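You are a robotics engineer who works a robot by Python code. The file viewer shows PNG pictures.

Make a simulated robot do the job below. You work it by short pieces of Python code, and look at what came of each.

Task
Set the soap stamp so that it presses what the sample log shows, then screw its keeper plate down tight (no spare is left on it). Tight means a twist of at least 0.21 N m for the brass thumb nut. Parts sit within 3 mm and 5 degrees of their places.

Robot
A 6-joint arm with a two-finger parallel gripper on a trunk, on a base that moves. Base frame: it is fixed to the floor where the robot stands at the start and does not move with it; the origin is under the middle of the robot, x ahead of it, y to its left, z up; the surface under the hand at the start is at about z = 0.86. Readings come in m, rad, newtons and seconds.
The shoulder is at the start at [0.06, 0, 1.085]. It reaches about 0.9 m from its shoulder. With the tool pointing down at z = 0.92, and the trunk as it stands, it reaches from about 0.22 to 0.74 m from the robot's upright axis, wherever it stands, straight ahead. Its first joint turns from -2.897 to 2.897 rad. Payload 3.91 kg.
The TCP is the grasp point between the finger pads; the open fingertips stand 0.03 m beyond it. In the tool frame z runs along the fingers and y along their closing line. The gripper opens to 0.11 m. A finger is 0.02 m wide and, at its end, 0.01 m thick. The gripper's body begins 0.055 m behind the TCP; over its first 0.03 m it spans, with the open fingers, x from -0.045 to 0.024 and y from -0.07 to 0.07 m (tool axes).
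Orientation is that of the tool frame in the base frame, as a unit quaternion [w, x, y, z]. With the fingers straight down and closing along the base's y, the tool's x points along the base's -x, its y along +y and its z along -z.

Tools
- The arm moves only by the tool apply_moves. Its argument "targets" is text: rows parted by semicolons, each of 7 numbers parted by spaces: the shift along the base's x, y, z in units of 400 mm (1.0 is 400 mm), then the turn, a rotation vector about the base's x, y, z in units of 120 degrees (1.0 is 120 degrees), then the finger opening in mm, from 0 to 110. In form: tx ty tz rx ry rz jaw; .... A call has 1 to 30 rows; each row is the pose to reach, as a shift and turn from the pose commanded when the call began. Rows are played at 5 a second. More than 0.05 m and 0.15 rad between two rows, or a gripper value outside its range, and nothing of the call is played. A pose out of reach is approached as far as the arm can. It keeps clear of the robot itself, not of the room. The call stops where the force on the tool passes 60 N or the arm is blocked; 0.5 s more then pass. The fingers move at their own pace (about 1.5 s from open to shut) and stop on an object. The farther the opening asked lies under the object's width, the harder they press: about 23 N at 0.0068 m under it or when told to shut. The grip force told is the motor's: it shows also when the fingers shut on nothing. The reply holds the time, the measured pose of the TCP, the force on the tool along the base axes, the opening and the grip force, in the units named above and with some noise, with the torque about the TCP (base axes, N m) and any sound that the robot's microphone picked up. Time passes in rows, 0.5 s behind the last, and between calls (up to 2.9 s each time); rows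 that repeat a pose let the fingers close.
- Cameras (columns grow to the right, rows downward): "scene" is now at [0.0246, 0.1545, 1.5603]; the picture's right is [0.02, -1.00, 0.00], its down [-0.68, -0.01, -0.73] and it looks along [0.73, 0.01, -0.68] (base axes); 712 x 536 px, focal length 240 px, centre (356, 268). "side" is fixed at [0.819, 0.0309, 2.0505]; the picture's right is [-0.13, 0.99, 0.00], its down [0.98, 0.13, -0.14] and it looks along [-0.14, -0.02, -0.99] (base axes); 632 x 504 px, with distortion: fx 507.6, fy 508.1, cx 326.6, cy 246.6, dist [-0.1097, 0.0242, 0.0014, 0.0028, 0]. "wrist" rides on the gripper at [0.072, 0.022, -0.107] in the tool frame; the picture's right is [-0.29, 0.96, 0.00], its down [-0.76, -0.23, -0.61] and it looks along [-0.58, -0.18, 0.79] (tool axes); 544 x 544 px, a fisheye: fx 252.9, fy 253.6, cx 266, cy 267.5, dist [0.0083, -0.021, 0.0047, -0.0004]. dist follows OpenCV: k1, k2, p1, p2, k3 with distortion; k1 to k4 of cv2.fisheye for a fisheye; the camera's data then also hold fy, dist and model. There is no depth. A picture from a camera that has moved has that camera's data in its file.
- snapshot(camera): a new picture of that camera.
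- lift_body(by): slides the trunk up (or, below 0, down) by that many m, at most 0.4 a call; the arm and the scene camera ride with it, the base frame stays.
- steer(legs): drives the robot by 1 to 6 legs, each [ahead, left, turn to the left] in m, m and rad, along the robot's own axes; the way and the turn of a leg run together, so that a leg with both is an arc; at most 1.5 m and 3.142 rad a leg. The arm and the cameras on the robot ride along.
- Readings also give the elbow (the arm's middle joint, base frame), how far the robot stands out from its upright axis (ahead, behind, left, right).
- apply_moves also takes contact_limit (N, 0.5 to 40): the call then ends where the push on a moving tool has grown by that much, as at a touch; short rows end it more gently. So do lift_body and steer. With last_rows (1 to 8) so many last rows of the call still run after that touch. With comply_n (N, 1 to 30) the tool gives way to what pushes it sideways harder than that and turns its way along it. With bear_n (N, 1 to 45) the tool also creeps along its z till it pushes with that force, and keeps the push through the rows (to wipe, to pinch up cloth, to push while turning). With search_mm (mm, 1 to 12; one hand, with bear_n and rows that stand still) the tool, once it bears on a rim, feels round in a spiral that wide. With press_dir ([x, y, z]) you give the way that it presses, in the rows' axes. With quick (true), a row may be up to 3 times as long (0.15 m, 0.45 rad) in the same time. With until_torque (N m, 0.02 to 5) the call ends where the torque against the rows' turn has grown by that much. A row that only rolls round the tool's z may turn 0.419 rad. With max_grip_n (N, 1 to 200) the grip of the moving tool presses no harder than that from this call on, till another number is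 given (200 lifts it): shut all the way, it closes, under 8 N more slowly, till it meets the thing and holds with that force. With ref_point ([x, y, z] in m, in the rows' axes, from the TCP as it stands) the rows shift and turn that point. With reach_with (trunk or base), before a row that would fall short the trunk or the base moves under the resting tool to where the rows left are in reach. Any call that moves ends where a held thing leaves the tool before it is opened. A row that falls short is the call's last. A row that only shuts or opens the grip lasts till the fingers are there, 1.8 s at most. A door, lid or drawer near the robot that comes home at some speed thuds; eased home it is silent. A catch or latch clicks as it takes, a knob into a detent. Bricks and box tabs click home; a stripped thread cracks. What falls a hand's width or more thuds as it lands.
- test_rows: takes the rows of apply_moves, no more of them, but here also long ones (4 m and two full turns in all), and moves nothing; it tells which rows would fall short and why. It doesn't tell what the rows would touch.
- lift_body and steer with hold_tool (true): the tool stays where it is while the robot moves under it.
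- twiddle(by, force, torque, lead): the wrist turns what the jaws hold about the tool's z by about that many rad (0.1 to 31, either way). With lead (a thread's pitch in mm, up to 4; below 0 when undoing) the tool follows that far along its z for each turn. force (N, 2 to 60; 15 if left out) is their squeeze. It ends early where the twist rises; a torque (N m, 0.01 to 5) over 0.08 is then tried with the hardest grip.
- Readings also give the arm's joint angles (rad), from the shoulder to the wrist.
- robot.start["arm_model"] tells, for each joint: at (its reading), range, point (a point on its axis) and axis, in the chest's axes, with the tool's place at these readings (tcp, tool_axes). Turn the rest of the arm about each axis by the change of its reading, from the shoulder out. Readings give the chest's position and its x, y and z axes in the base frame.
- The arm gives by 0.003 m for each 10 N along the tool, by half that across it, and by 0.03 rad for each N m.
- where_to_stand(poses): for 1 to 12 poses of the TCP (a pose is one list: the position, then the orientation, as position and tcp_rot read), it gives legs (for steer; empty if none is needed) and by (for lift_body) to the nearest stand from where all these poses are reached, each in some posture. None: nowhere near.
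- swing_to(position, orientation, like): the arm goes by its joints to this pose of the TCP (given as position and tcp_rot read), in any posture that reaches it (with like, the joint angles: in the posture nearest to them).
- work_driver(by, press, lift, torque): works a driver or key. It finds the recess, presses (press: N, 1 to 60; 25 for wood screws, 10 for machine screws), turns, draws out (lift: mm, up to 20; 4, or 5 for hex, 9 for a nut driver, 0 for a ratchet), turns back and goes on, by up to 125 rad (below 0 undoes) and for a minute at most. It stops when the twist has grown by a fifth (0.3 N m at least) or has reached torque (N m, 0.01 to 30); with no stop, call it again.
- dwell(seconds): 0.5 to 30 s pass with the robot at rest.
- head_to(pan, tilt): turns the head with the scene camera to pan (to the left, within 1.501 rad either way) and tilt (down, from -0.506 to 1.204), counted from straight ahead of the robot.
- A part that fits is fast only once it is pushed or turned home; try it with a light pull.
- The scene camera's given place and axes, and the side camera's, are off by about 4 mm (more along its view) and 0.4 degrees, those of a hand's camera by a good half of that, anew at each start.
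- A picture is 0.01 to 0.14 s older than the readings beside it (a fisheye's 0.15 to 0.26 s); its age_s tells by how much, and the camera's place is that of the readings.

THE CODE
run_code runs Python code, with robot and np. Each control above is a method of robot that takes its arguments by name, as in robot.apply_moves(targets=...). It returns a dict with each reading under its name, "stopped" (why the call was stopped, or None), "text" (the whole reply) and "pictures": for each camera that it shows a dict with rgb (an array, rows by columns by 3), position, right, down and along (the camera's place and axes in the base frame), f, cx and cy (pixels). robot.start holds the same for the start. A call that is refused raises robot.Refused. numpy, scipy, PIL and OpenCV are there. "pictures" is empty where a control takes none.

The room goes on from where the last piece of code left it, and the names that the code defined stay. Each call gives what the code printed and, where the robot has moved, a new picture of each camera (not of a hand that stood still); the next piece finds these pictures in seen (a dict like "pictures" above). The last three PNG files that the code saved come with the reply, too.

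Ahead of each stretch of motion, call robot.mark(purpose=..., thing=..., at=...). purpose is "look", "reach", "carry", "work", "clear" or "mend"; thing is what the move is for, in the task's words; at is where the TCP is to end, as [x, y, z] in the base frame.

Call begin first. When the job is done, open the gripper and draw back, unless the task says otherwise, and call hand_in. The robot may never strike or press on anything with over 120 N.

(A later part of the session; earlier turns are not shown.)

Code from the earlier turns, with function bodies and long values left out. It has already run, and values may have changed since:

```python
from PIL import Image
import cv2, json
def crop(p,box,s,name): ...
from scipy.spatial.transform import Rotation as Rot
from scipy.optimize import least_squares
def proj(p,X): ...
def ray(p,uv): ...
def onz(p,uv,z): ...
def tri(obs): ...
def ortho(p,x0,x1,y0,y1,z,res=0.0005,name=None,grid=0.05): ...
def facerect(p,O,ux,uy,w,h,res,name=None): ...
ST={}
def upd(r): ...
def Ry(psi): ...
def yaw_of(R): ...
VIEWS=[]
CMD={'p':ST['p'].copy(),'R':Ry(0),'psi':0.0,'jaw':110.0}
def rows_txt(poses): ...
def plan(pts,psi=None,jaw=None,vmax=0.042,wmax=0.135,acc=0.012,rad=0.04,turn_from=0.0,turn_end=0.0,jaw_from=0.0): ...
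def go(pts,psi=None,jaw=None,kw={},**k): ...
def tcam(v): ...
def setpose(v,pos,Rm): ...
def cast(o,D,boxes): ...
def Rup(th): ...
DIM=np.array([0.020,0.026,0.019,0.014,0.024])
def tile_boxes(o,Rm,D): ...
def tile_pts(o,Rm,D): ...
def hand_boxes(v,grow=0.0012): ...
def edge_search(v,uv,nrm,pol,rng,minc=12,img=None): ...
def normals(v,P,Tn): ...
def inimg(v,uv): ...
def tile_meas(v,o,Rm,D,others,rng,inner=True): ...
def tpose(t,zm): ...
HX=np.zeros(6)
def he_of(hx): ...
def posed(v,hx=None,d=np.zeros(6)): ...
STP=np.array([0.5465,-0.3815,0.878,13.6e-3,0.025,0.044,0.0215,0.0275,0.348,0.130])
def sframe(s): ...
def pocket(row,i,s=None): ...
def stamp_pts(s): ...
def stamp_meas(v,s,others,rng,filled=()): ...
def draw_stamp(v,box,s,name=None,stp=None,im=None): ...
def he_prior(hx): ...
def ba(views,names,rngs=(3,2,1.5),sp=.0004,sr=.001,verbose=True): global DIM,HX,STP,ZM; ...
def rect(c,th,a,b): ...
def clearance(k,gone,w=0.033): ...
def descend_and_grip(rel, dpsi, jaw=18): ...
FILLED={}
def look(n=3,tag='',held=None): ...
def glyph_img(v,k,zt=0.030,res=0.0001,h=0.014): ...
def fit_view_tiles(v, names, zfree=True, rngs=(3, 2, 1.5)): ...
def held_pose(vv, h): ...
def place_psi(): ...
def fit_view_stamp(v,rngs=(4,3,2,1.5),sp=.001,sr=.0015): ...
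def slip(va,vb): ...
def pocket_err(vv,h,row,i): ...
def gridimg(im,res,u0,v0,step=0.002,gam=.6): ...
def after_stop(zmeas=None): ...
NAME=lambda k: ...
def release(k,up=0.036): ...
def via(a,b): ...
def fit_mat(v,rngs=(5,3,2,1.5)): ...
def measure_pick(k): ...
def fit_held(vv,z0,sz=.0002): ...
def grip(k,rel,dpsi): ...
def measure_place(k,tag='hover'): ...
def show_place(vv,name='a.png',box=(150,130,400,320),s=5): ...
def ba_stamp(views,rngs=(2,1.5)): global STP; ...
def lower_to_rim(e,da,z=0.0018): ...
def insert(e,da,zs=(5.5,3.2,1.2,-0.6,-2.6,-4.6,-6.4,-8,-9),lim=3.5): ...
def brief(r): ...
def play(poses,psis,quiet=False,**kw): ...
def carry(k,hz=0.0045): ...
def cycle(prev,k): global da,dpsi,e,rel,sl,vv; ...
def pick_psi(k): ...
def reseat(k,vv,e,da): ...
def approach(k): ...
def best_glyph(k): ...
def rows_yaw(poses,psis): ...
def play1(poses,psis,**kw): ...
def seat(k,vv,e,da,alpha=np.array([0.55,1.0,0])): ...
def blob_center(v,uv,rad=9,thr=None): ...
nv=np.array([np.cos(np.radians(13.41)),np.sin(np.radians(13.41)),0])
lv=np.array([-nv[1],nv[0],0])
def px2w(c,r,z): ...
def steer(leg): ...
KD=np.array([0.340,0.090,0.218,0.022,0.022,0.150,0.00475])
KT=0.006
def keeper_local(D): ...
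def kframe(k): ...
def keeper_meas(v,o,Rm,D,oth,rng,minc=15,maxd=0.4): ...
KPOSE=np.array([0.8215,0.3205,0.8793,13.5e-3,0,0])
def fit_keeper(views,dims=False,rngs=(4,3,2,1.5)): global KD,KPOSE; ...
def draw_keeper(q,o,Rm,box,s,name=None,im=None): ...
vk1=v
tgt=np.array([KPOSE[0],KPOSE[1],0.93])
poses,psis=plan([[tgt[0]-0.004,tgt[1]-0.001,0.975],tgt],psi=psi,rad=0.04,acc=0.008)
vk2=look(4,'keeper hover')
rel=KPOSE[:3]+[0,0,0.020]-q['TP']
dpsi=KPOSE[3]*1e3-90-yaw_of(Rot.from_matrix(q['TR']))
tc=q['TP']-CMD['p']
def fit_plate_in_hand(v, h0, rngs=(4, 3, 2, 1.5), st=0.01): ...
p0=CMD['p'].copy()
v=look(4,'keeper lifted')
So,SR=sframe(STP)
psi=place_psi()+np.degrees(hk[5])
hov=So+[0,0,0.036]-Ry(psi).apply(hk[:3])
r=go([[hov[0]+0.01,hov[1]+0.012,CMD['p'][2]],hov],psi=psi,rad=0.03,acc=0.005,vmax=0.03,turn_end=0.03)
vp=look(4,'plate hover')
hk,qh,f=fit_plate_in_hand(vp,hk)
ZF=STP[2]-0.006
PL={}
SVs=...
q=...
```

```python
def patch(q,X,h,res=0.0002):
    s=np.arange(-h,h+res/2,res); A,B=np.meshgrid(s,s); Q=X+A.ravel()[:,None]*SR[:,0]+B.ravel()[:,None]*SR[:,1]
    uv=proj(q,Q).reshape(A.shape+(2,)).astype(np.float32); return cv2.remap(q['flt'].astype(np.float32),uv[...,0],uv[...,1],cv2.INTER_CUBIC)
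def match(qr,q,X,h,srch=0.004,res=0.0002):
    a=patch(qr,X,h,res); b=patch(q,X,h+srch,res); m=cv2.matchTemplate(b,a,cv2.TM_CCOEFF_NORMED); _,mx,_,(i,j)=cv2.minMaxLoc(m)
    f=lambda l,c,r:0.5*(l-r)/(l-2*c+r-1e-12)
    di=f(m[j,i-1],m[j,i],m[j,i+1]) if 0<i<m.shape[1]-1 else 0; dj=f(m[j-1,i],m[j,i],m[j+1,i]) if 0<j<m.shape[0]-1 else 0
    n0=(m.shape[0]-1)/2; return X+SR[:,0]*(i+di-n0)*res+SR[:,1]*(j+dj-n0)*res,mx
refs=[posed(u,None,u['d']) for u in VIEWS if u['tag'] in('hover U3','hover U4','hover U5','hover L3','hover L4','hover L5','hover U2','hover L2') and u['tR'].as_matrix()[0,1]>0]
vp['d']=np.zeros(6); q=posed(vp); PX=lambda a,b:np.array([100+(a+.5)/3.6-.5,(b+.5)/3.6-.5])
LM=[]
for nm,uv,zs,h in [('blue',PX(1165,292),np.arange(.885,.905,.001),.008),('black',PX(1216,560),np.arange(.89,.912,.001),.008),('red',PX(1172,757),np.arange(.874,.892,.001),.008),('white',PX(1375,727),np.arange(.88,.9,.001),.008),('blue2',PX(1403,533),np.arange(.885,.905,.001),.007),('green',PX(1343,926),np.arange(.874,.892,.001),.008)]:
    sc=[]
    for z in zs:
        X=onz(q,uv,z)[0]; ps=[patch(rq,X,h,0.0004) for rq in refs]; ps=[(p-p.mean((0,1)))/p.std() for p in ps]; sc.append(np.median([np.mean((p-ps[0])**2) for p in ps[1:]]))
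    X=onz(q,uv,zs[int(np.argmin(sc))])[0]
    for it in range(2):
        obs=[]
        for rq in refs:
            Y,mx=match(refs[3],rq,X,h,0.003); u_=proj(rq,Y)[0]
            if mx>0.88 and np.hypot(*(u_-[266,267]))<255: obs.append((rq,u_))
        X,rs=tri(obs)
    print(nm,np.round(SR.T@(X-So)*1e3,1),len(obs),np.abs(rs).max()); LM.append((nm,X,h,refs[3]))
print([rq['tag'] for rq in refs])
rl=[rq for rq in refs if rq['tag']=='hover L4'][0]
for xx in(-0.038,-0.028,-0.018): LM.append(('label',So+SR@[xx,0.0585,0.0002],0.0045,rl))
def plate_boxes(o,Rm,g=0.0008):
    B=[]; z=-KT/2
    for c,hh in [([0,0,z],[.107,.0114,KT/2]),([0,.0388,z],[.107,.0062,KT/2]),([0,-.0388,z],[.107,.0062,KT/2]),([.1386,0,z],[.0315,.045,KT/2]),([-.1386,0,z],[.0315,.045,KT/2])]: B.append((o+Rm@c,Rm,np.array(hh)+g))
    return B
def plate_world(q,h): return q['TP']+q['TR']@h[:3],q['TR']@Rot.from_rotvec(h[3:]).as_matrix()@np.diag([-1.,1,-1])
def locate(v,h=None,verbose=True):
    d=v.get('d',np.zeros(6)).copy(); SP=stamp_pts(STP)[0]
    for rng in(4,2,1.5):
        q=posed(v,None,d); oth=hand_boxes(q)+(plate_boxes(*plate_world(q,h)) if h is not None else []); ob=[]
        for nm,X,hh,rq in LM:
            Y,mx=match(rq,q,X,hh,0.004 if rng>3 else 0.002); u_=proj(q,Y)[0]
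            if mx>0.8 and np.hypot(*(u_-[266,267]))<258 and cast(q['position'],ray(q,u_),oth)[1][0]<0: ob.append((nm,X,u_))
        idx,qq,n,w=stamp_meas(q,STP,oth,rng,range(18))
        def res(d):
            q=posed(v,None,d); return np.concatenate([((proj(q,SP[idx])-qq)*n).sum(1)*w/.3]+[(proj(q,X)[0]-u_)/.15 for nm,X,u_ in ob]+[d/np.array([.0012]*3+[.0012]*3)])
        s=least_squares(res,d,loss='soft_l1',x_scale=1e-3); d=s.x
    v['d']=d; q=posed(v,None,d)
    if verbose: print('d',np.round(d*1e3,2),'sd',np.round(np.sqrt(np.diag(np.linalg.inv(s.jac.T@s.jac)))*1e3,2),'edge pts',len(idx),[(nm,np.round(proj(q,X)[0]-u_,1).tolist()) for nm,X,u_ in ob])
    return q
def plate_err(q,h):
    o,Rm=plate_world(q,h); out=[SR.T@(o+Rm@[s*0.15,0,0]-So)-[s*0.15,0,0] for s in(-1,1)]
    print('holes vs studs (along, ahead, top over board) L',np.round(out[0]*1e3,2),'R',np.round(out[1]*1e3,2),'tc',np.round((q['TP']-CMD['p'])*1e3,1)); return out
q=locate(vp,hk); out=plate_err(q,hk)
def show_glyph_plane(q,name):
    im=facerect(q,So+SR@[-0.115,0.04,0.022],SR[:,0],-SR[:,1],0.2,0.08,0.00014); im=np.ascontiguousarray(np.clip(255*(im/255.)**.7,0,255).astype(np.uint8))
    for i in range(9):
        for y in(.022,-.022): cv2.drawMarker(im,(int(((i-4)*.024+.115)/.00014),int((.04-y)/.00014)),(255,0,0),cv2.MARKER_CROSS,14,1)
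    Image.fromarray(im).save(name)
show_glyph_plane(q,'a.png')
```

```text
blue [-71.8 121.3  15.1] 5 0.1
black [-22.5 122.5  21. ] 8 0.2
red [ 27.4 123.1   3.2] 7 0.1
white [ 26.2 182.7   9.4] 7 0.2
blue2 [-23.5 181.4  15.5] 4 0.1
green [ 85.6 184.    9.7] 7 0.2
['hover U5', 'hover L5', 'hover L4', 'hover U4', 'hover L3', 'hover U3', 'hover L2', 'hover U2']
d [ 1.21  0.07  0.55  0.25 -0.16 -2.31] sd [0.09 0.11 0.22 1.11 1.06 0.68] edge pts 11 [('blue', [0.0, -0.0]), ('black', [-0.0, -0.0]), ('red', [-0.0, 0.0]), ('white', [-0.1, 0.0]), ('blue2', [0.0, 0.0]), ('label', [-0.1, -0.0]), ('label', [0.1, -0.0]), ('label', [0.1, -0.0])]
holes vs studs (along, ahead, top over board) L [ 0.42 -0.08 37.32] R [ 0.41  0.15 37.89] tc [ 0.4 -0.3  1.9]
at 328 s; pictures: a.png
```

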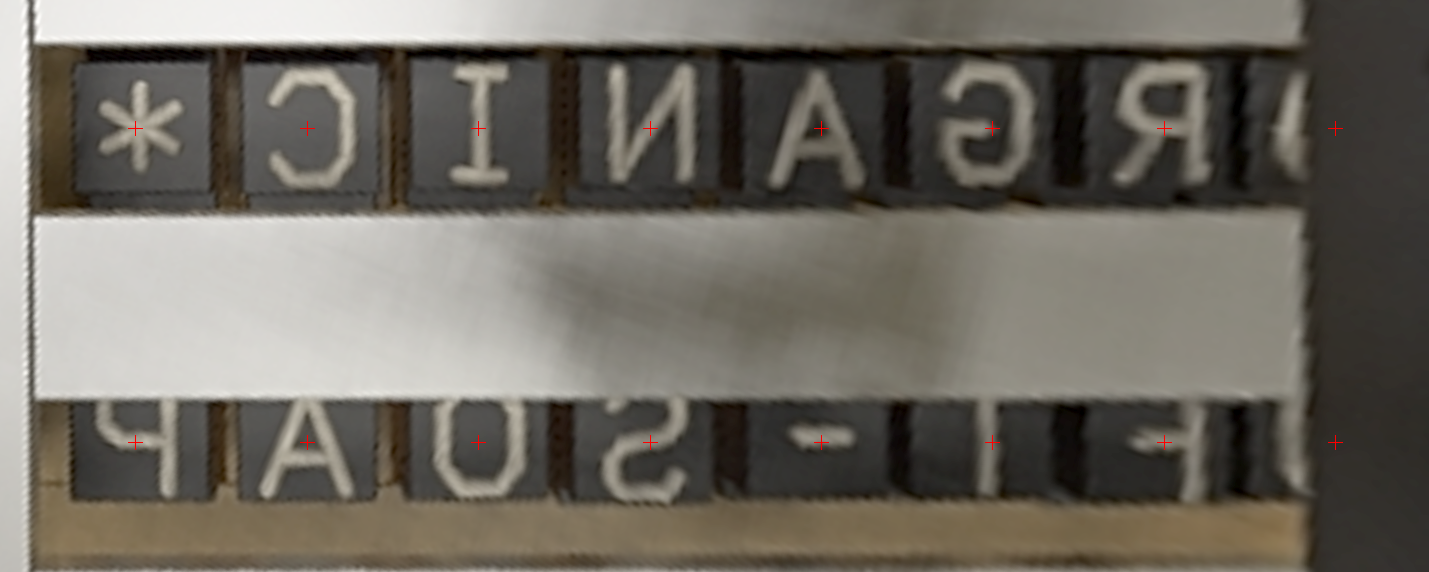

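```python
e=(out[0]+out[1])/2; base=CMD['p']-SR@(e*[0.7,1,1])
zs=(35.5,33,31,29.2,27.2,25,22.8,20.6,18.6,16.8,15.4,14.4)
poses=[(base+[0,0,z*1e-3],CMD['R'],CMD['jaw']) for z in zs]
r=play(poses,[CMD['psi']]*len(poses),contact_limit=5)
if r['stopped']: CMD['p'][2]=ST['p'][2]
vp2=look(4,'plate down'); hk,qh,f=fit_plate_in_hand(vp2,hk); q=locate(vp2,hk); out=plate_err(q,hk); crop(vp2,(60,0,500,340),3.2,'b.png'); show_glyph_plane(q,'a.png')
```

```text
t 330.2 p [0.5485, -0.381, 0.9141] yaw -76.2 lean [-0.05 -0.25] F [0.7, -0.3, -2.8] T [0.01, 0.0, -0.01] w 0.0896 gf 21.3 stop 
plate in hand [ 0.16 -0.59 21.08] deg [ 0.37 -0.01  0.25] 163 0.06
d [ 1.89  0.77  1.5   0.18  0.3  -3.21] sd [0.07 0.08 0.09 0.96 0.7  0.6 ] edge pts 24 [('blue', [-0.0, 0.0]), ('black', [-0.1, -0.0]), ('red', [-0.1, 0.1]), ('white', [0.0, 0.0]), ('label', [0.1, -0.0]), ('label', [-0.0, -0.0]), ('label', [-0.0, -0.0])]
holes vs studs (along, ahead, top over board) L [ 0.1   0.72 16.22] R [ 0.1   0.53 17.44] tc [ 1.1 -0.2  4.3]
at 330 s; pictures: scene, wrist, side, b.png, a.png
```

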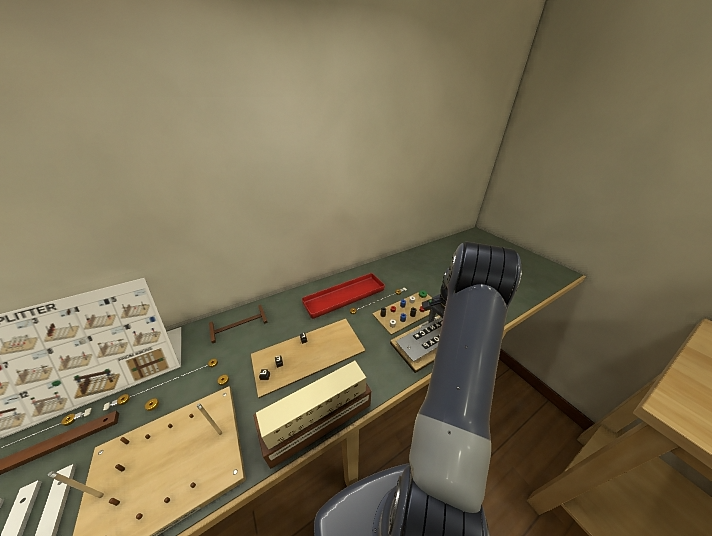

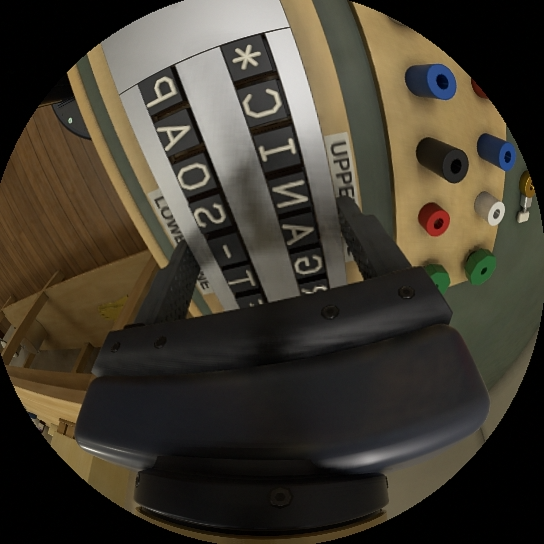

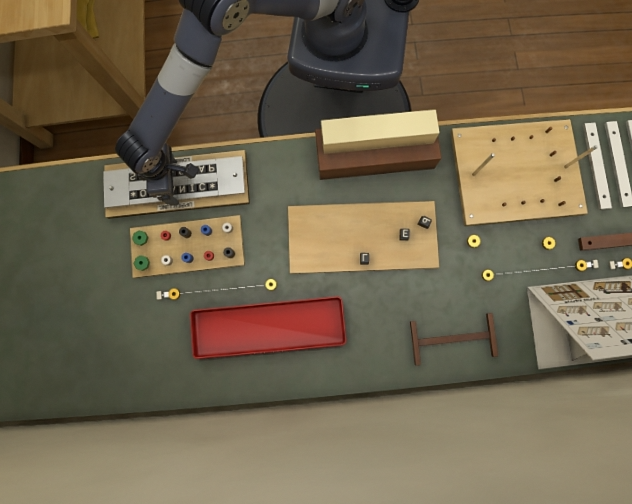

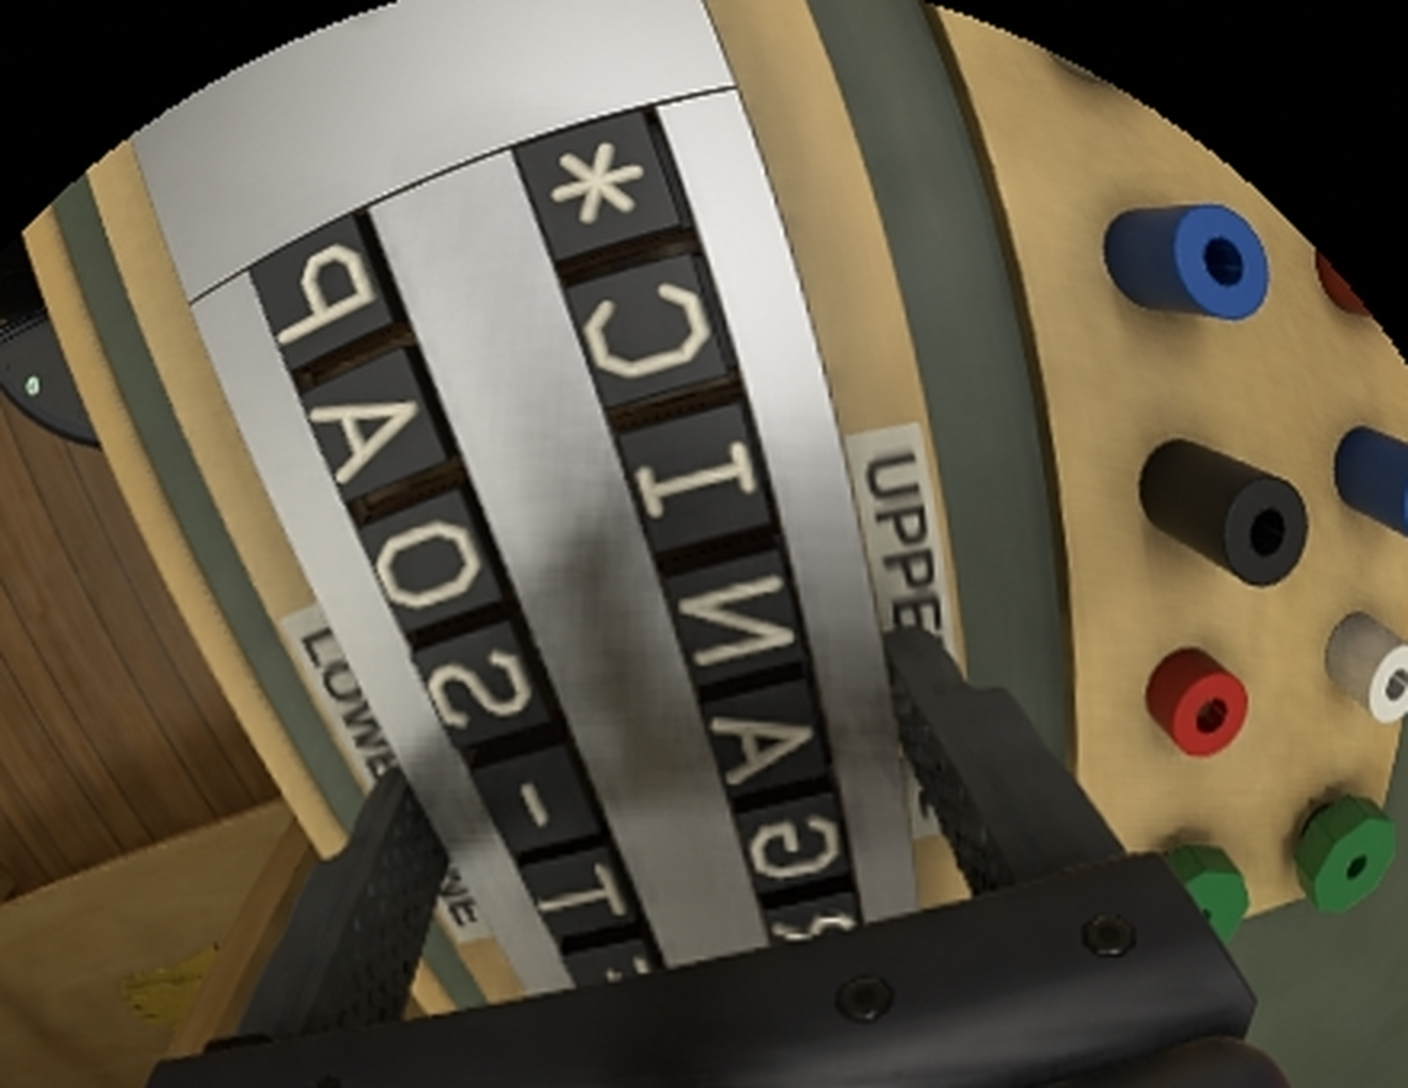

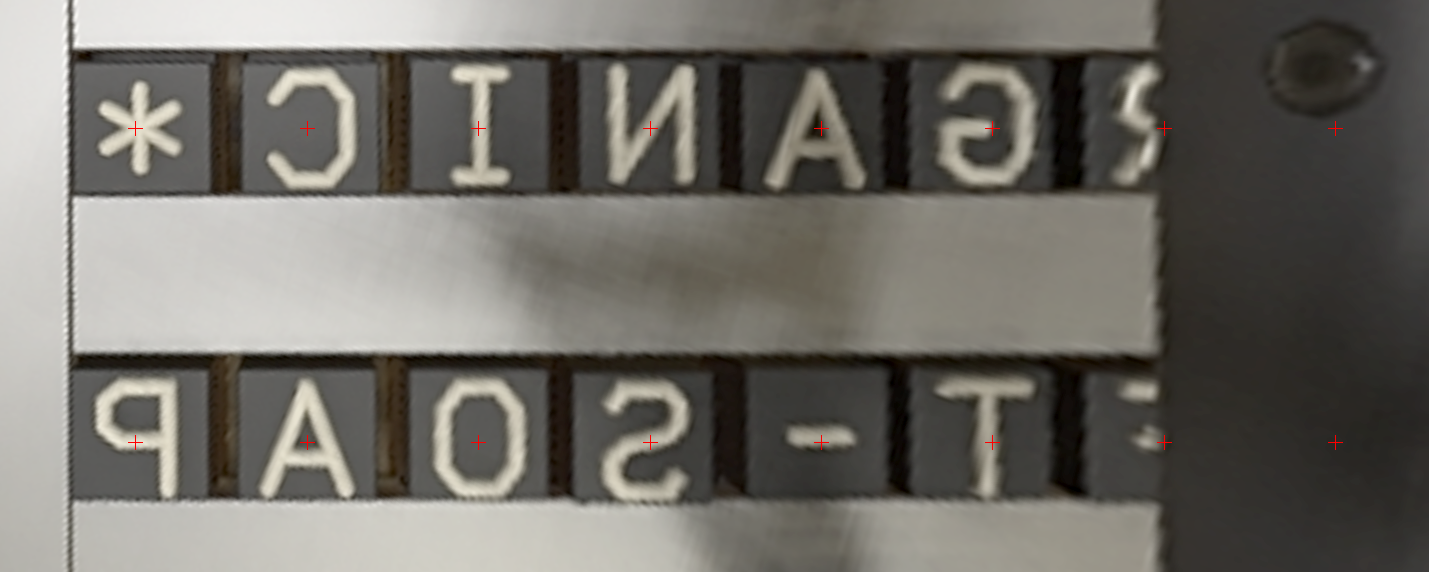

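```python
CMD['p'][2]=q['TP'][2]-0.001
p=CMD['p'].copy(); robot.mark(purpose="clear",thing="keeper plate",at=(p+[0,0,0.045]).tolist())
poses=[(p+[0,0,z],CMD['R'],j) for z,j in((-0.0008,80),(-0.0008,100),(-0.0008,100),(0.005,100),(0.018,100),(0.034,100),(0.045,100))]
r=play(poses,[CMD['psi']]*len(poses))
vr=look(4,'plate released'); q=posed(vr); hk0=np.r_[q['TR'].T@(So+[0,0,0.0165]-q['TP']),0,0,0.004]
hk,qh,f=fit_plate_in_hand(vr,hk0); q=locate(vr,hk); out=plate_err(q,hk); PLATE=plate_world(q,hk)
NUT=[np.array([0.5893,0.3431,0.8729]),np.array([0.5683,0.5224,0.8729])]
robot.mark(purpose="reach",thing="brass thumb nut",at=[0.5893,0.3431,0.895])
hv=np.array([NUT[0][0],NUT[0][1],0.925]); zc=0.985
r=go([[p[0],p[1],zc],[0.59,-0.08,zc],[hv[0]+0.005,hv[1]-0.03,zc],[hv[0],hv[1],0.96],hv],psi=-60,jaw=40,rad=0.03,acc=0.008)
vn=look(4,'nut1 hover'); vn['d']=np.r_[(CMD['p']-vn['tp'])*.4,0,0,0]
q=posed(vn,None,vn['d']); ortho(q,0.56,0.62,0.31,0.38,0.8729,0.00007,'a.png',0.01); crop(vn,(150,100,400,320),5,'b.png')
```

```text
t 332.2 p [0.5481, -0.3807, 0.9583] yaw -75.9 lean [-0.14 -0.18] F [-0.3, -0.8, -0.3] T [0.01, 0.01, 0.01] w 0.0997 gf 0.1 stop 
plate in hand [-0.47  0.8  64.72] deg [ 0.58 -0.33  0.67] 233 0.09
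d [ 0.79  0.62 -0.43 -0.5  -0.28 -0.3 ] sd [0.1  0.1  0.1  1.03 0.8  0.5 ] edge pts 37 [('blue', [-0.0, 0.0]), ('black', [-0.0, -0.1]), ('red', [0.0, -0.0]), ('white', [-0.0, 0.0]), ('blue2', [0.1, 0.0]), ('label', [-0.0, 0.0]), ('label', [0.1, -0.0]), ('label', [0.1, 0.0])]
holes vs studs (along, ahead, top over board) L [ 0.34  0.38 14.13] R [ 0.33  0.54 16.79] tc [-0.4 -0.1 -1.7]
t 337.8 p [0.5918, 0.3397, 0.9257] yaw -59.6 lean [ 0.36 -0.07] F [0.2, 0.6, 1.0] T [0.01, 0.03, 0.01] w 0.0399 gf 0.0 stop
at 338 s; pictures: scene, wrist, side, a.png, b.png
```

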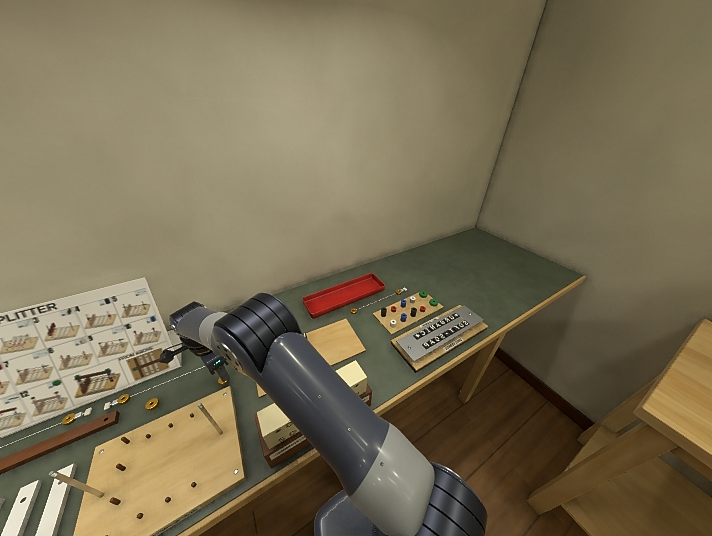

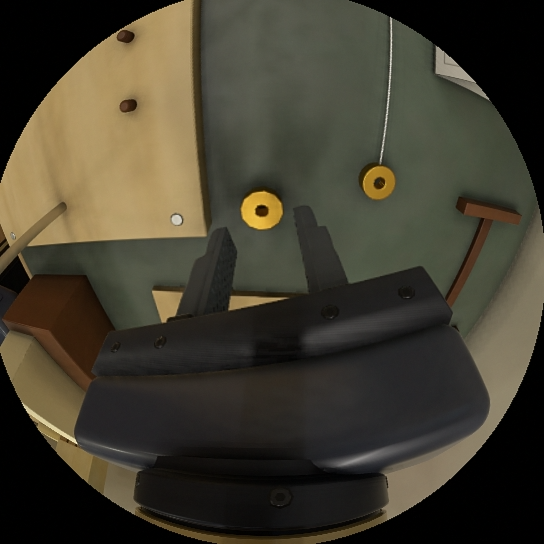

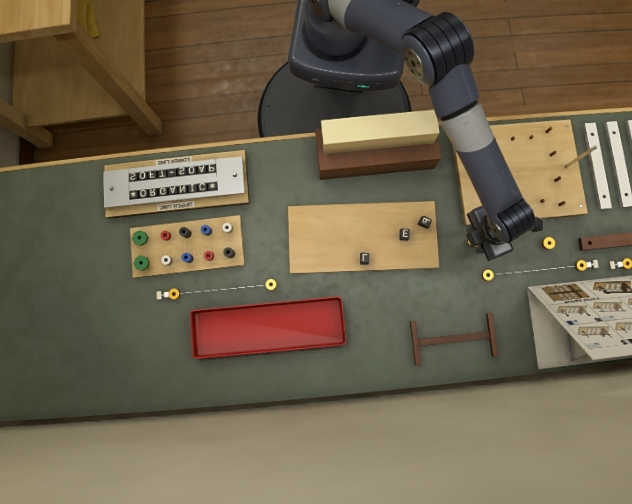

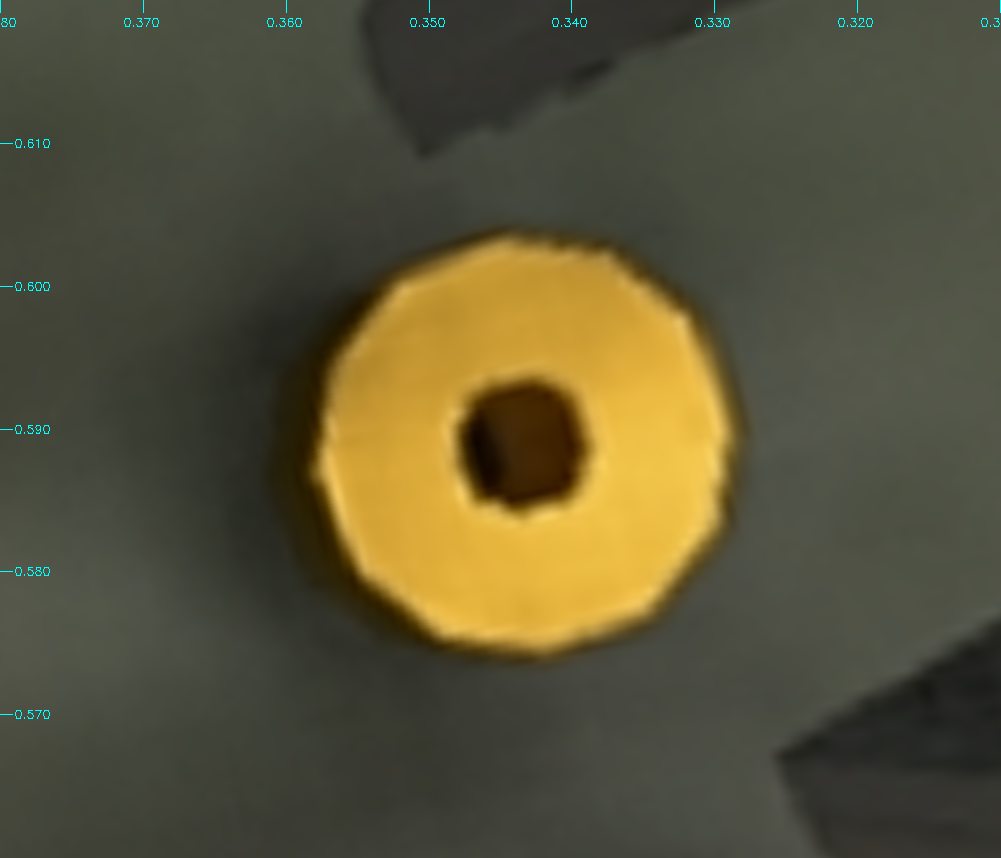

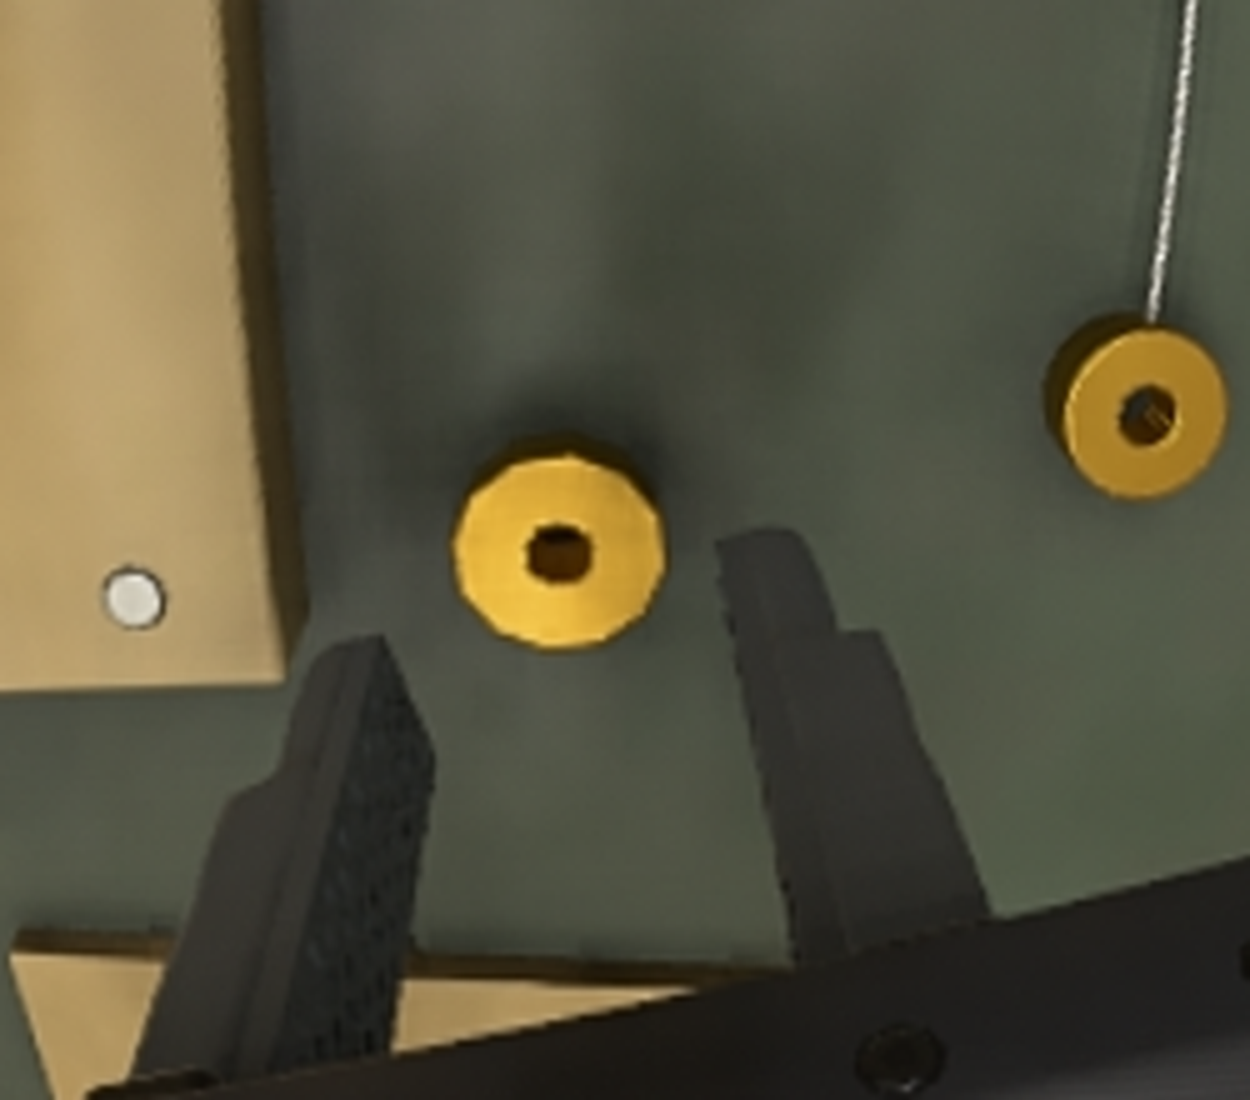

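```python
def nut_top(q,z,c0,r0=0.0142):
    # middle of the nut's bright top face and of its hole, on the level z
    v=q; img=v['flt'][...,0]; c=np.array(c0[:2],float); r=r0; a=np.linspace(0,2*np.pi,72,endpoint=False); U=np.c_[np.cos(a),np.sin(a),0*a]; Tn=np.c_[-np.sin(a),np.cos(a),0*a]; hb=hand_boxes(q,0.0005); out=[]
    for rr,pol in((r0,-1),(0.0045,1)):
        r=rr
        for rng in((7,3,2) if pol<0 else (2.5,2)):
            P=np.r_[c,z]+r*U; uv,n,ln=normals(q,P,Tn); sg=np.sign(((proj(q,P+U*1e-4)-uv)*n).sum(1)); d,cc,g=edge_search(q,uv,n,sg*pol,rng,minc=14,img=img)
            for dd in(-1.5,1.5): g&=cast(q['position'],ray(q,uv+n*dd),hb)[0]>np.linalg.norm(P-q['position'],axis=1)
            X=onz(q,uv[g]+n[g]*d[g,None],z)[:,:2]
            s=least_squares(lambda x:np.r_[(np.linalg.norm(X-x[:2],axis=1)-x[2])/.0003,(x[2]-rr)/.001],np.r_[c,r],loss='soft_l1',x_scale=1e-3); c,r=s.x[:2],s.x[2]
        out.append((c.copy(),r,g.sum()))
        if pol<0:
            th=np.arctan2(*(X-c).T[::-1]); rad=np.linalg.norm(X-c,axis=1); vert=np.degrees(np.angle(((rad-r)*np.exp(12j*th)).sum())/12)
    return out,vert
o,vert=nut_top(q,0.8725,NUT[0]); print(o,vert)
c=(o[0][0]+o[1][0])/2; NR=o[0][1]; NUTZ=0.0218
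psi=min([vert+15+30*m-90 for m in range(-6,7)],key=lambda a:abs(a+72)); rel=np.r_[c,0.8725+NUTZ]-q['TP']; tc=q['TP']-CMD['p']; rel[:2]+=0.5*(tc[:2]-[0.001,-0.001]); print(psi,rel*1e3,tc*1e3)
r=descend_and_grip(rel,psi-CMD['psi'],jaw=20)
vg=look(4,'nut1 gripped'); vg['d']=np.r_[(CMD['p']-vg['tp'])*.4,0,0,0]; q=posed(vg,None,vg['d'])
o,vert=nut_top(q,0.8725,c); print(o,vert); print('nut top in tool',[q['TR'].T@(np.r_[a[0],0.8725]-q['TP'])*1e3 for a in o])
crop(vg,(190,160,350,290),8,'a.png')
```

```text
[(array([0.5889, 0.3432]), np.float64(0.014262858142736375), np.int64(72)), (array([0.5889, 0.3432]), np.float64(0.0045606630374892), np.int64(72))] 7.260471031157846
-67.73952896884215 [ -1.6597   1.6349 -31.12  ] [ 1.5  -2.04  0.42]
t 339.6 p [0.588, 0.3437, 0.8943] yaw -67.2 lean [ 0.16 -0.38] F [-0.4, -0.5, 0.0] T [-0.01, 0.02, 0.02] w 0.0399 gf 0.1 stop 
t 340.1 p [0.588, 0.3431, 0.8939] yaw -67.2 lean [0.16 0.03] F [-0.3, 0.9, 0.4] T [0.01, -0.01, 0.05] w 0.0292 gf 21.8 stop 
[(array([0.5874, 0.3438]), np.float64(0.014286495129019324), np.int64(49)), (array([0.5874, 0.3439]), np.float64(0.0046981762299563275), np.int64(72))] 6.719462176101909
nut top in tool [array([ 0.2098, -0.4667, 21.3907]), array([ 0.3119, -0.4032, 21.3908])]
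at 340 s; pictures: scene, wrist, side, a.png
```

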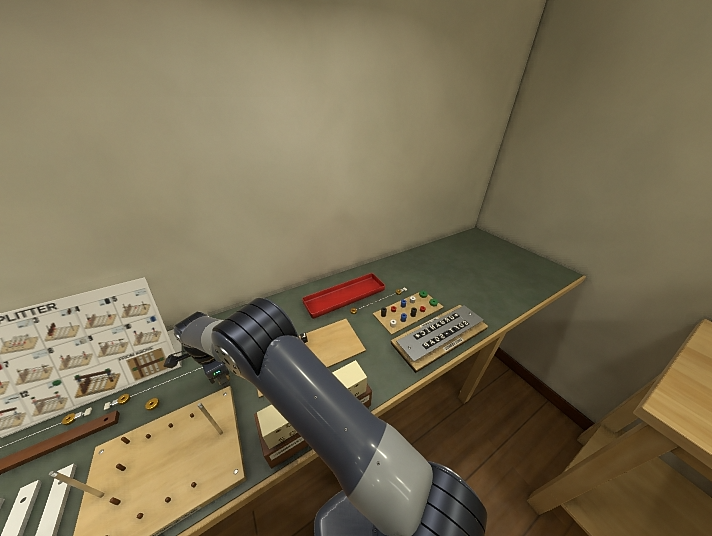

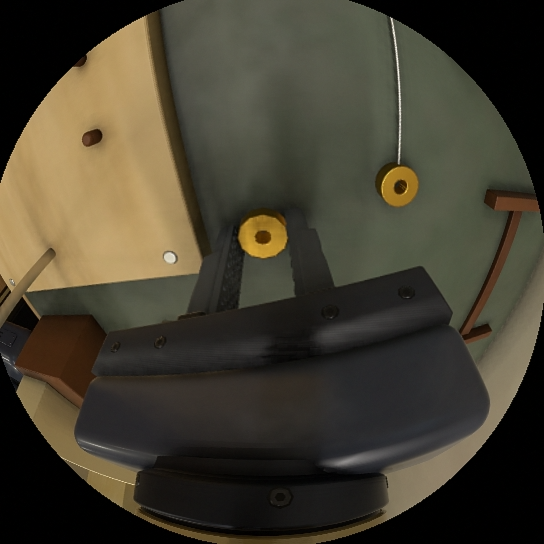

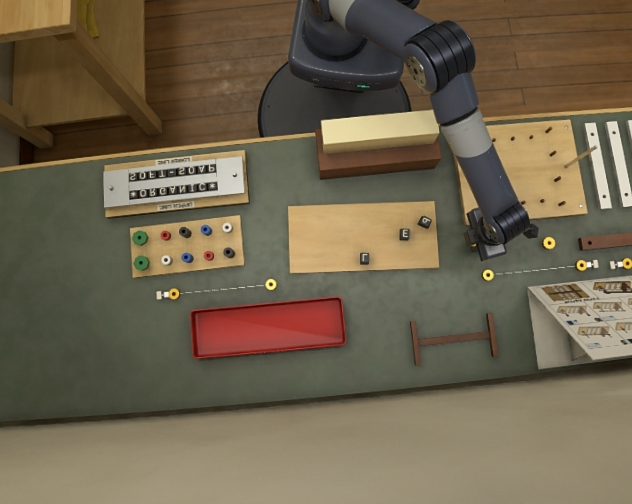

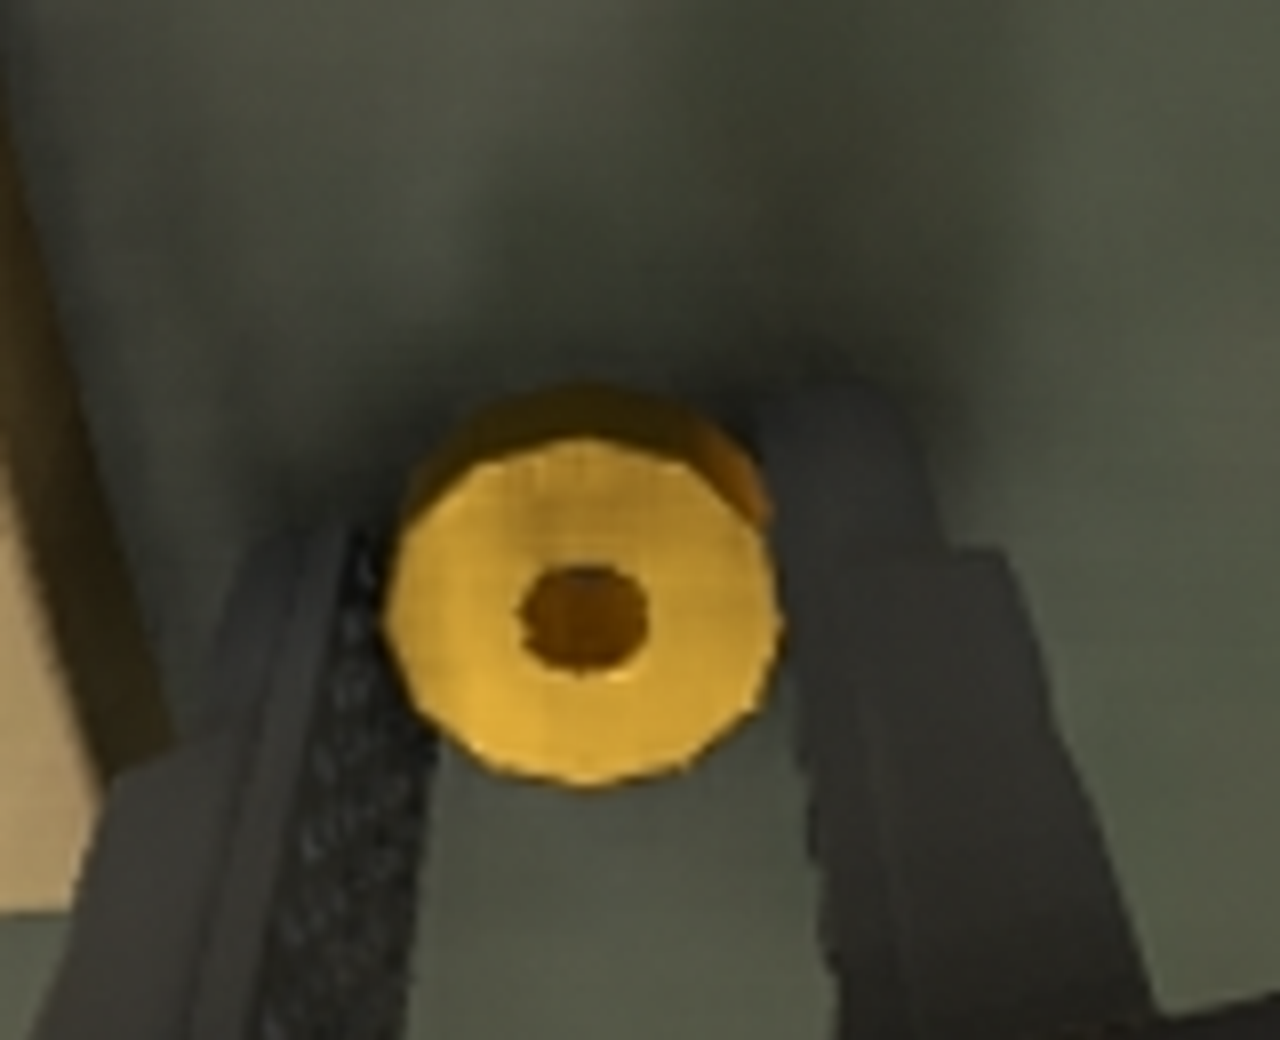

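```python
HN=np.array([0.00026,-0.00043,0.0214]); NH=0.010
STUD=[So+SR@[0.15,0,0.0251],So+SR@[-0.15,0,0.0251]]
# more marks on the board near the right stud
rr=[posed(u,None,u['d']) for u in VIEWS if u['tag']=='hover L7'][0]
LM0=list(LM); LM=[l for l in LM0 if l[0] in('green','red','white','black')]+[('labelU',So+SR@[xx,0.0575,0.0002],0.0045,rr) for xx in(0.018,0.028,0.038)]+[('labelL',So+SR@[xx,-0.0575,0.0002],0.0045,rr) for xx in(0.018,0.028,0.038)]
def locate2(v):
    d=np.r_[(CMD['p']-v['tp'])*.4,0,0,0]; SP=stamp_pts(STP)[0]
    for rng in(4,2,1.5):
        q=posed(v,None,d); oth=hand_boxes(q)+plate_boxes(So+[0,0,0.0158],SR,0.0015)+[(q['TP']+q['TR']@[0,0,0.026],q['TR'],np.array([.016,.016,.007]))]; ob=[]
        for nm,X,hh,rq in LM:
            Y,mx=match(rq,q,X,hh,0.004 if rng>3 else 0.002); u_=proj(q,Y)[0]
            if mx>0.8 and np.hypot(*(u_-[266,267]))<258 and cast(q['position'],ray(q,u_),oth)[1][0]<0: ob.append((nm,X,u_))
        idx,qq,n,w=stamp_meas(q,STP,oth,rng,range(18))
        def res(d):
            q=posed(v,None,d); return np.concatenate([((proj(q,SP[idx])-qq)*n).sum(1)*w/.3]+[(proj(q,X)[0]-u_)/.15 for nm,X,u_ in ob]+[d/np.array([.0012]*3+[.0012]*3)])
        s=least_squares(res,d,loss='soft_l1',x_scale=1e-3); d=s.x
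    v['d']=d; q=posed(v,None,d)
    print('d',np.round(d*1e3,2),'sd',np.round(np.sqrt(np.diag(np.linalg.inv(s.jac.T@s.jac)))*1e3,2)[:3],'edge pts',len(idx),'marks',[nm for nm,X,u_ in ob],'med %.2f'%np.median(np.abs(s.fun)),'tc',np.round((q['TP']-CMD['p'])*1e3,1))
    return q
def nut_err(q,S_):
    e=q['TP']+q['TR']@(HN+[0,0,NH])-S_; print('nut bottom vs stud top (mm, base axes)',np.round(e*1e3,2)); return e
psi=place_psi(); S_=STUD[0]; hov=S_-Ry(psi).apply(HN+[0,0,NH])
robot.mark(purpose="carry",thing="brass thumb nut",at=hov.tolist())
p0=CMD['p'].copy(); zc=0.985
r=go([[p0[0],p0[1],zc],[0.60,-0.08,zc],[hov[0],hov[1]+0.01,zc],hov+[0,0,0.040]],psi=psi,rad=0.03,acc=0.006,turn_from=0.03)
vh=look(4,'nut1 over stud'); q=locate2(vh); e=nut_err(q,S_)
im=facerect(q,S_+SR@[-0.015,0.015,0],SR[:,0],-SR[:,1],0.03,0.03,0.00005); im=gridimg(im,0.00005,-0.015,-0.015,0.002,1.0); Image.fromarray(im).save('a.png'); crop(vh,(100,40,440,320),4,'b.png')
hk0=np.r_[q['TR'].T@(So+[0,0,0.0158]-q['TP']),0,0,0.0]; hk,qh,f=fit_plate_in_hand(vh,hk0); out=plate_err(q,hk)
```

```text
t 346.9 p [0.5863, -0.5272, 0.9754] yaw -76.2 lean [ 0.18 -0.14] F [-0.2, -0.8, -0.1] T [-0.01, 0.04, -0.02] w 0.0292 gf 21.0 stop 
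d [-0.39 -0.15 -1.08 -0.22  0.99  0.44] sd [0.16 0.13 0.14] edge pts 34 marks ['green', 'labelU', 'labelU', 'labelU', 'labelL', 'labelL', 'labelL'] med 0.23 tc [ 1.5 -0.9  0.1]
nut bottom vs stud top (mm, base axes) [ 1.59 -1.02 40.13]
plate in hand [151.14  -0.22  81.31] deg [-0.22  0.23  0.36] 165 0.10
holes vs studs (along, ahead, top over board) L [ 0.63  0.33 14.99] R [ 0.63  0.63 14.71] tc [ 1.5 -0.9  0.1]
at 347 s; pictures: scene, wrist, side, a.png, b.png
```

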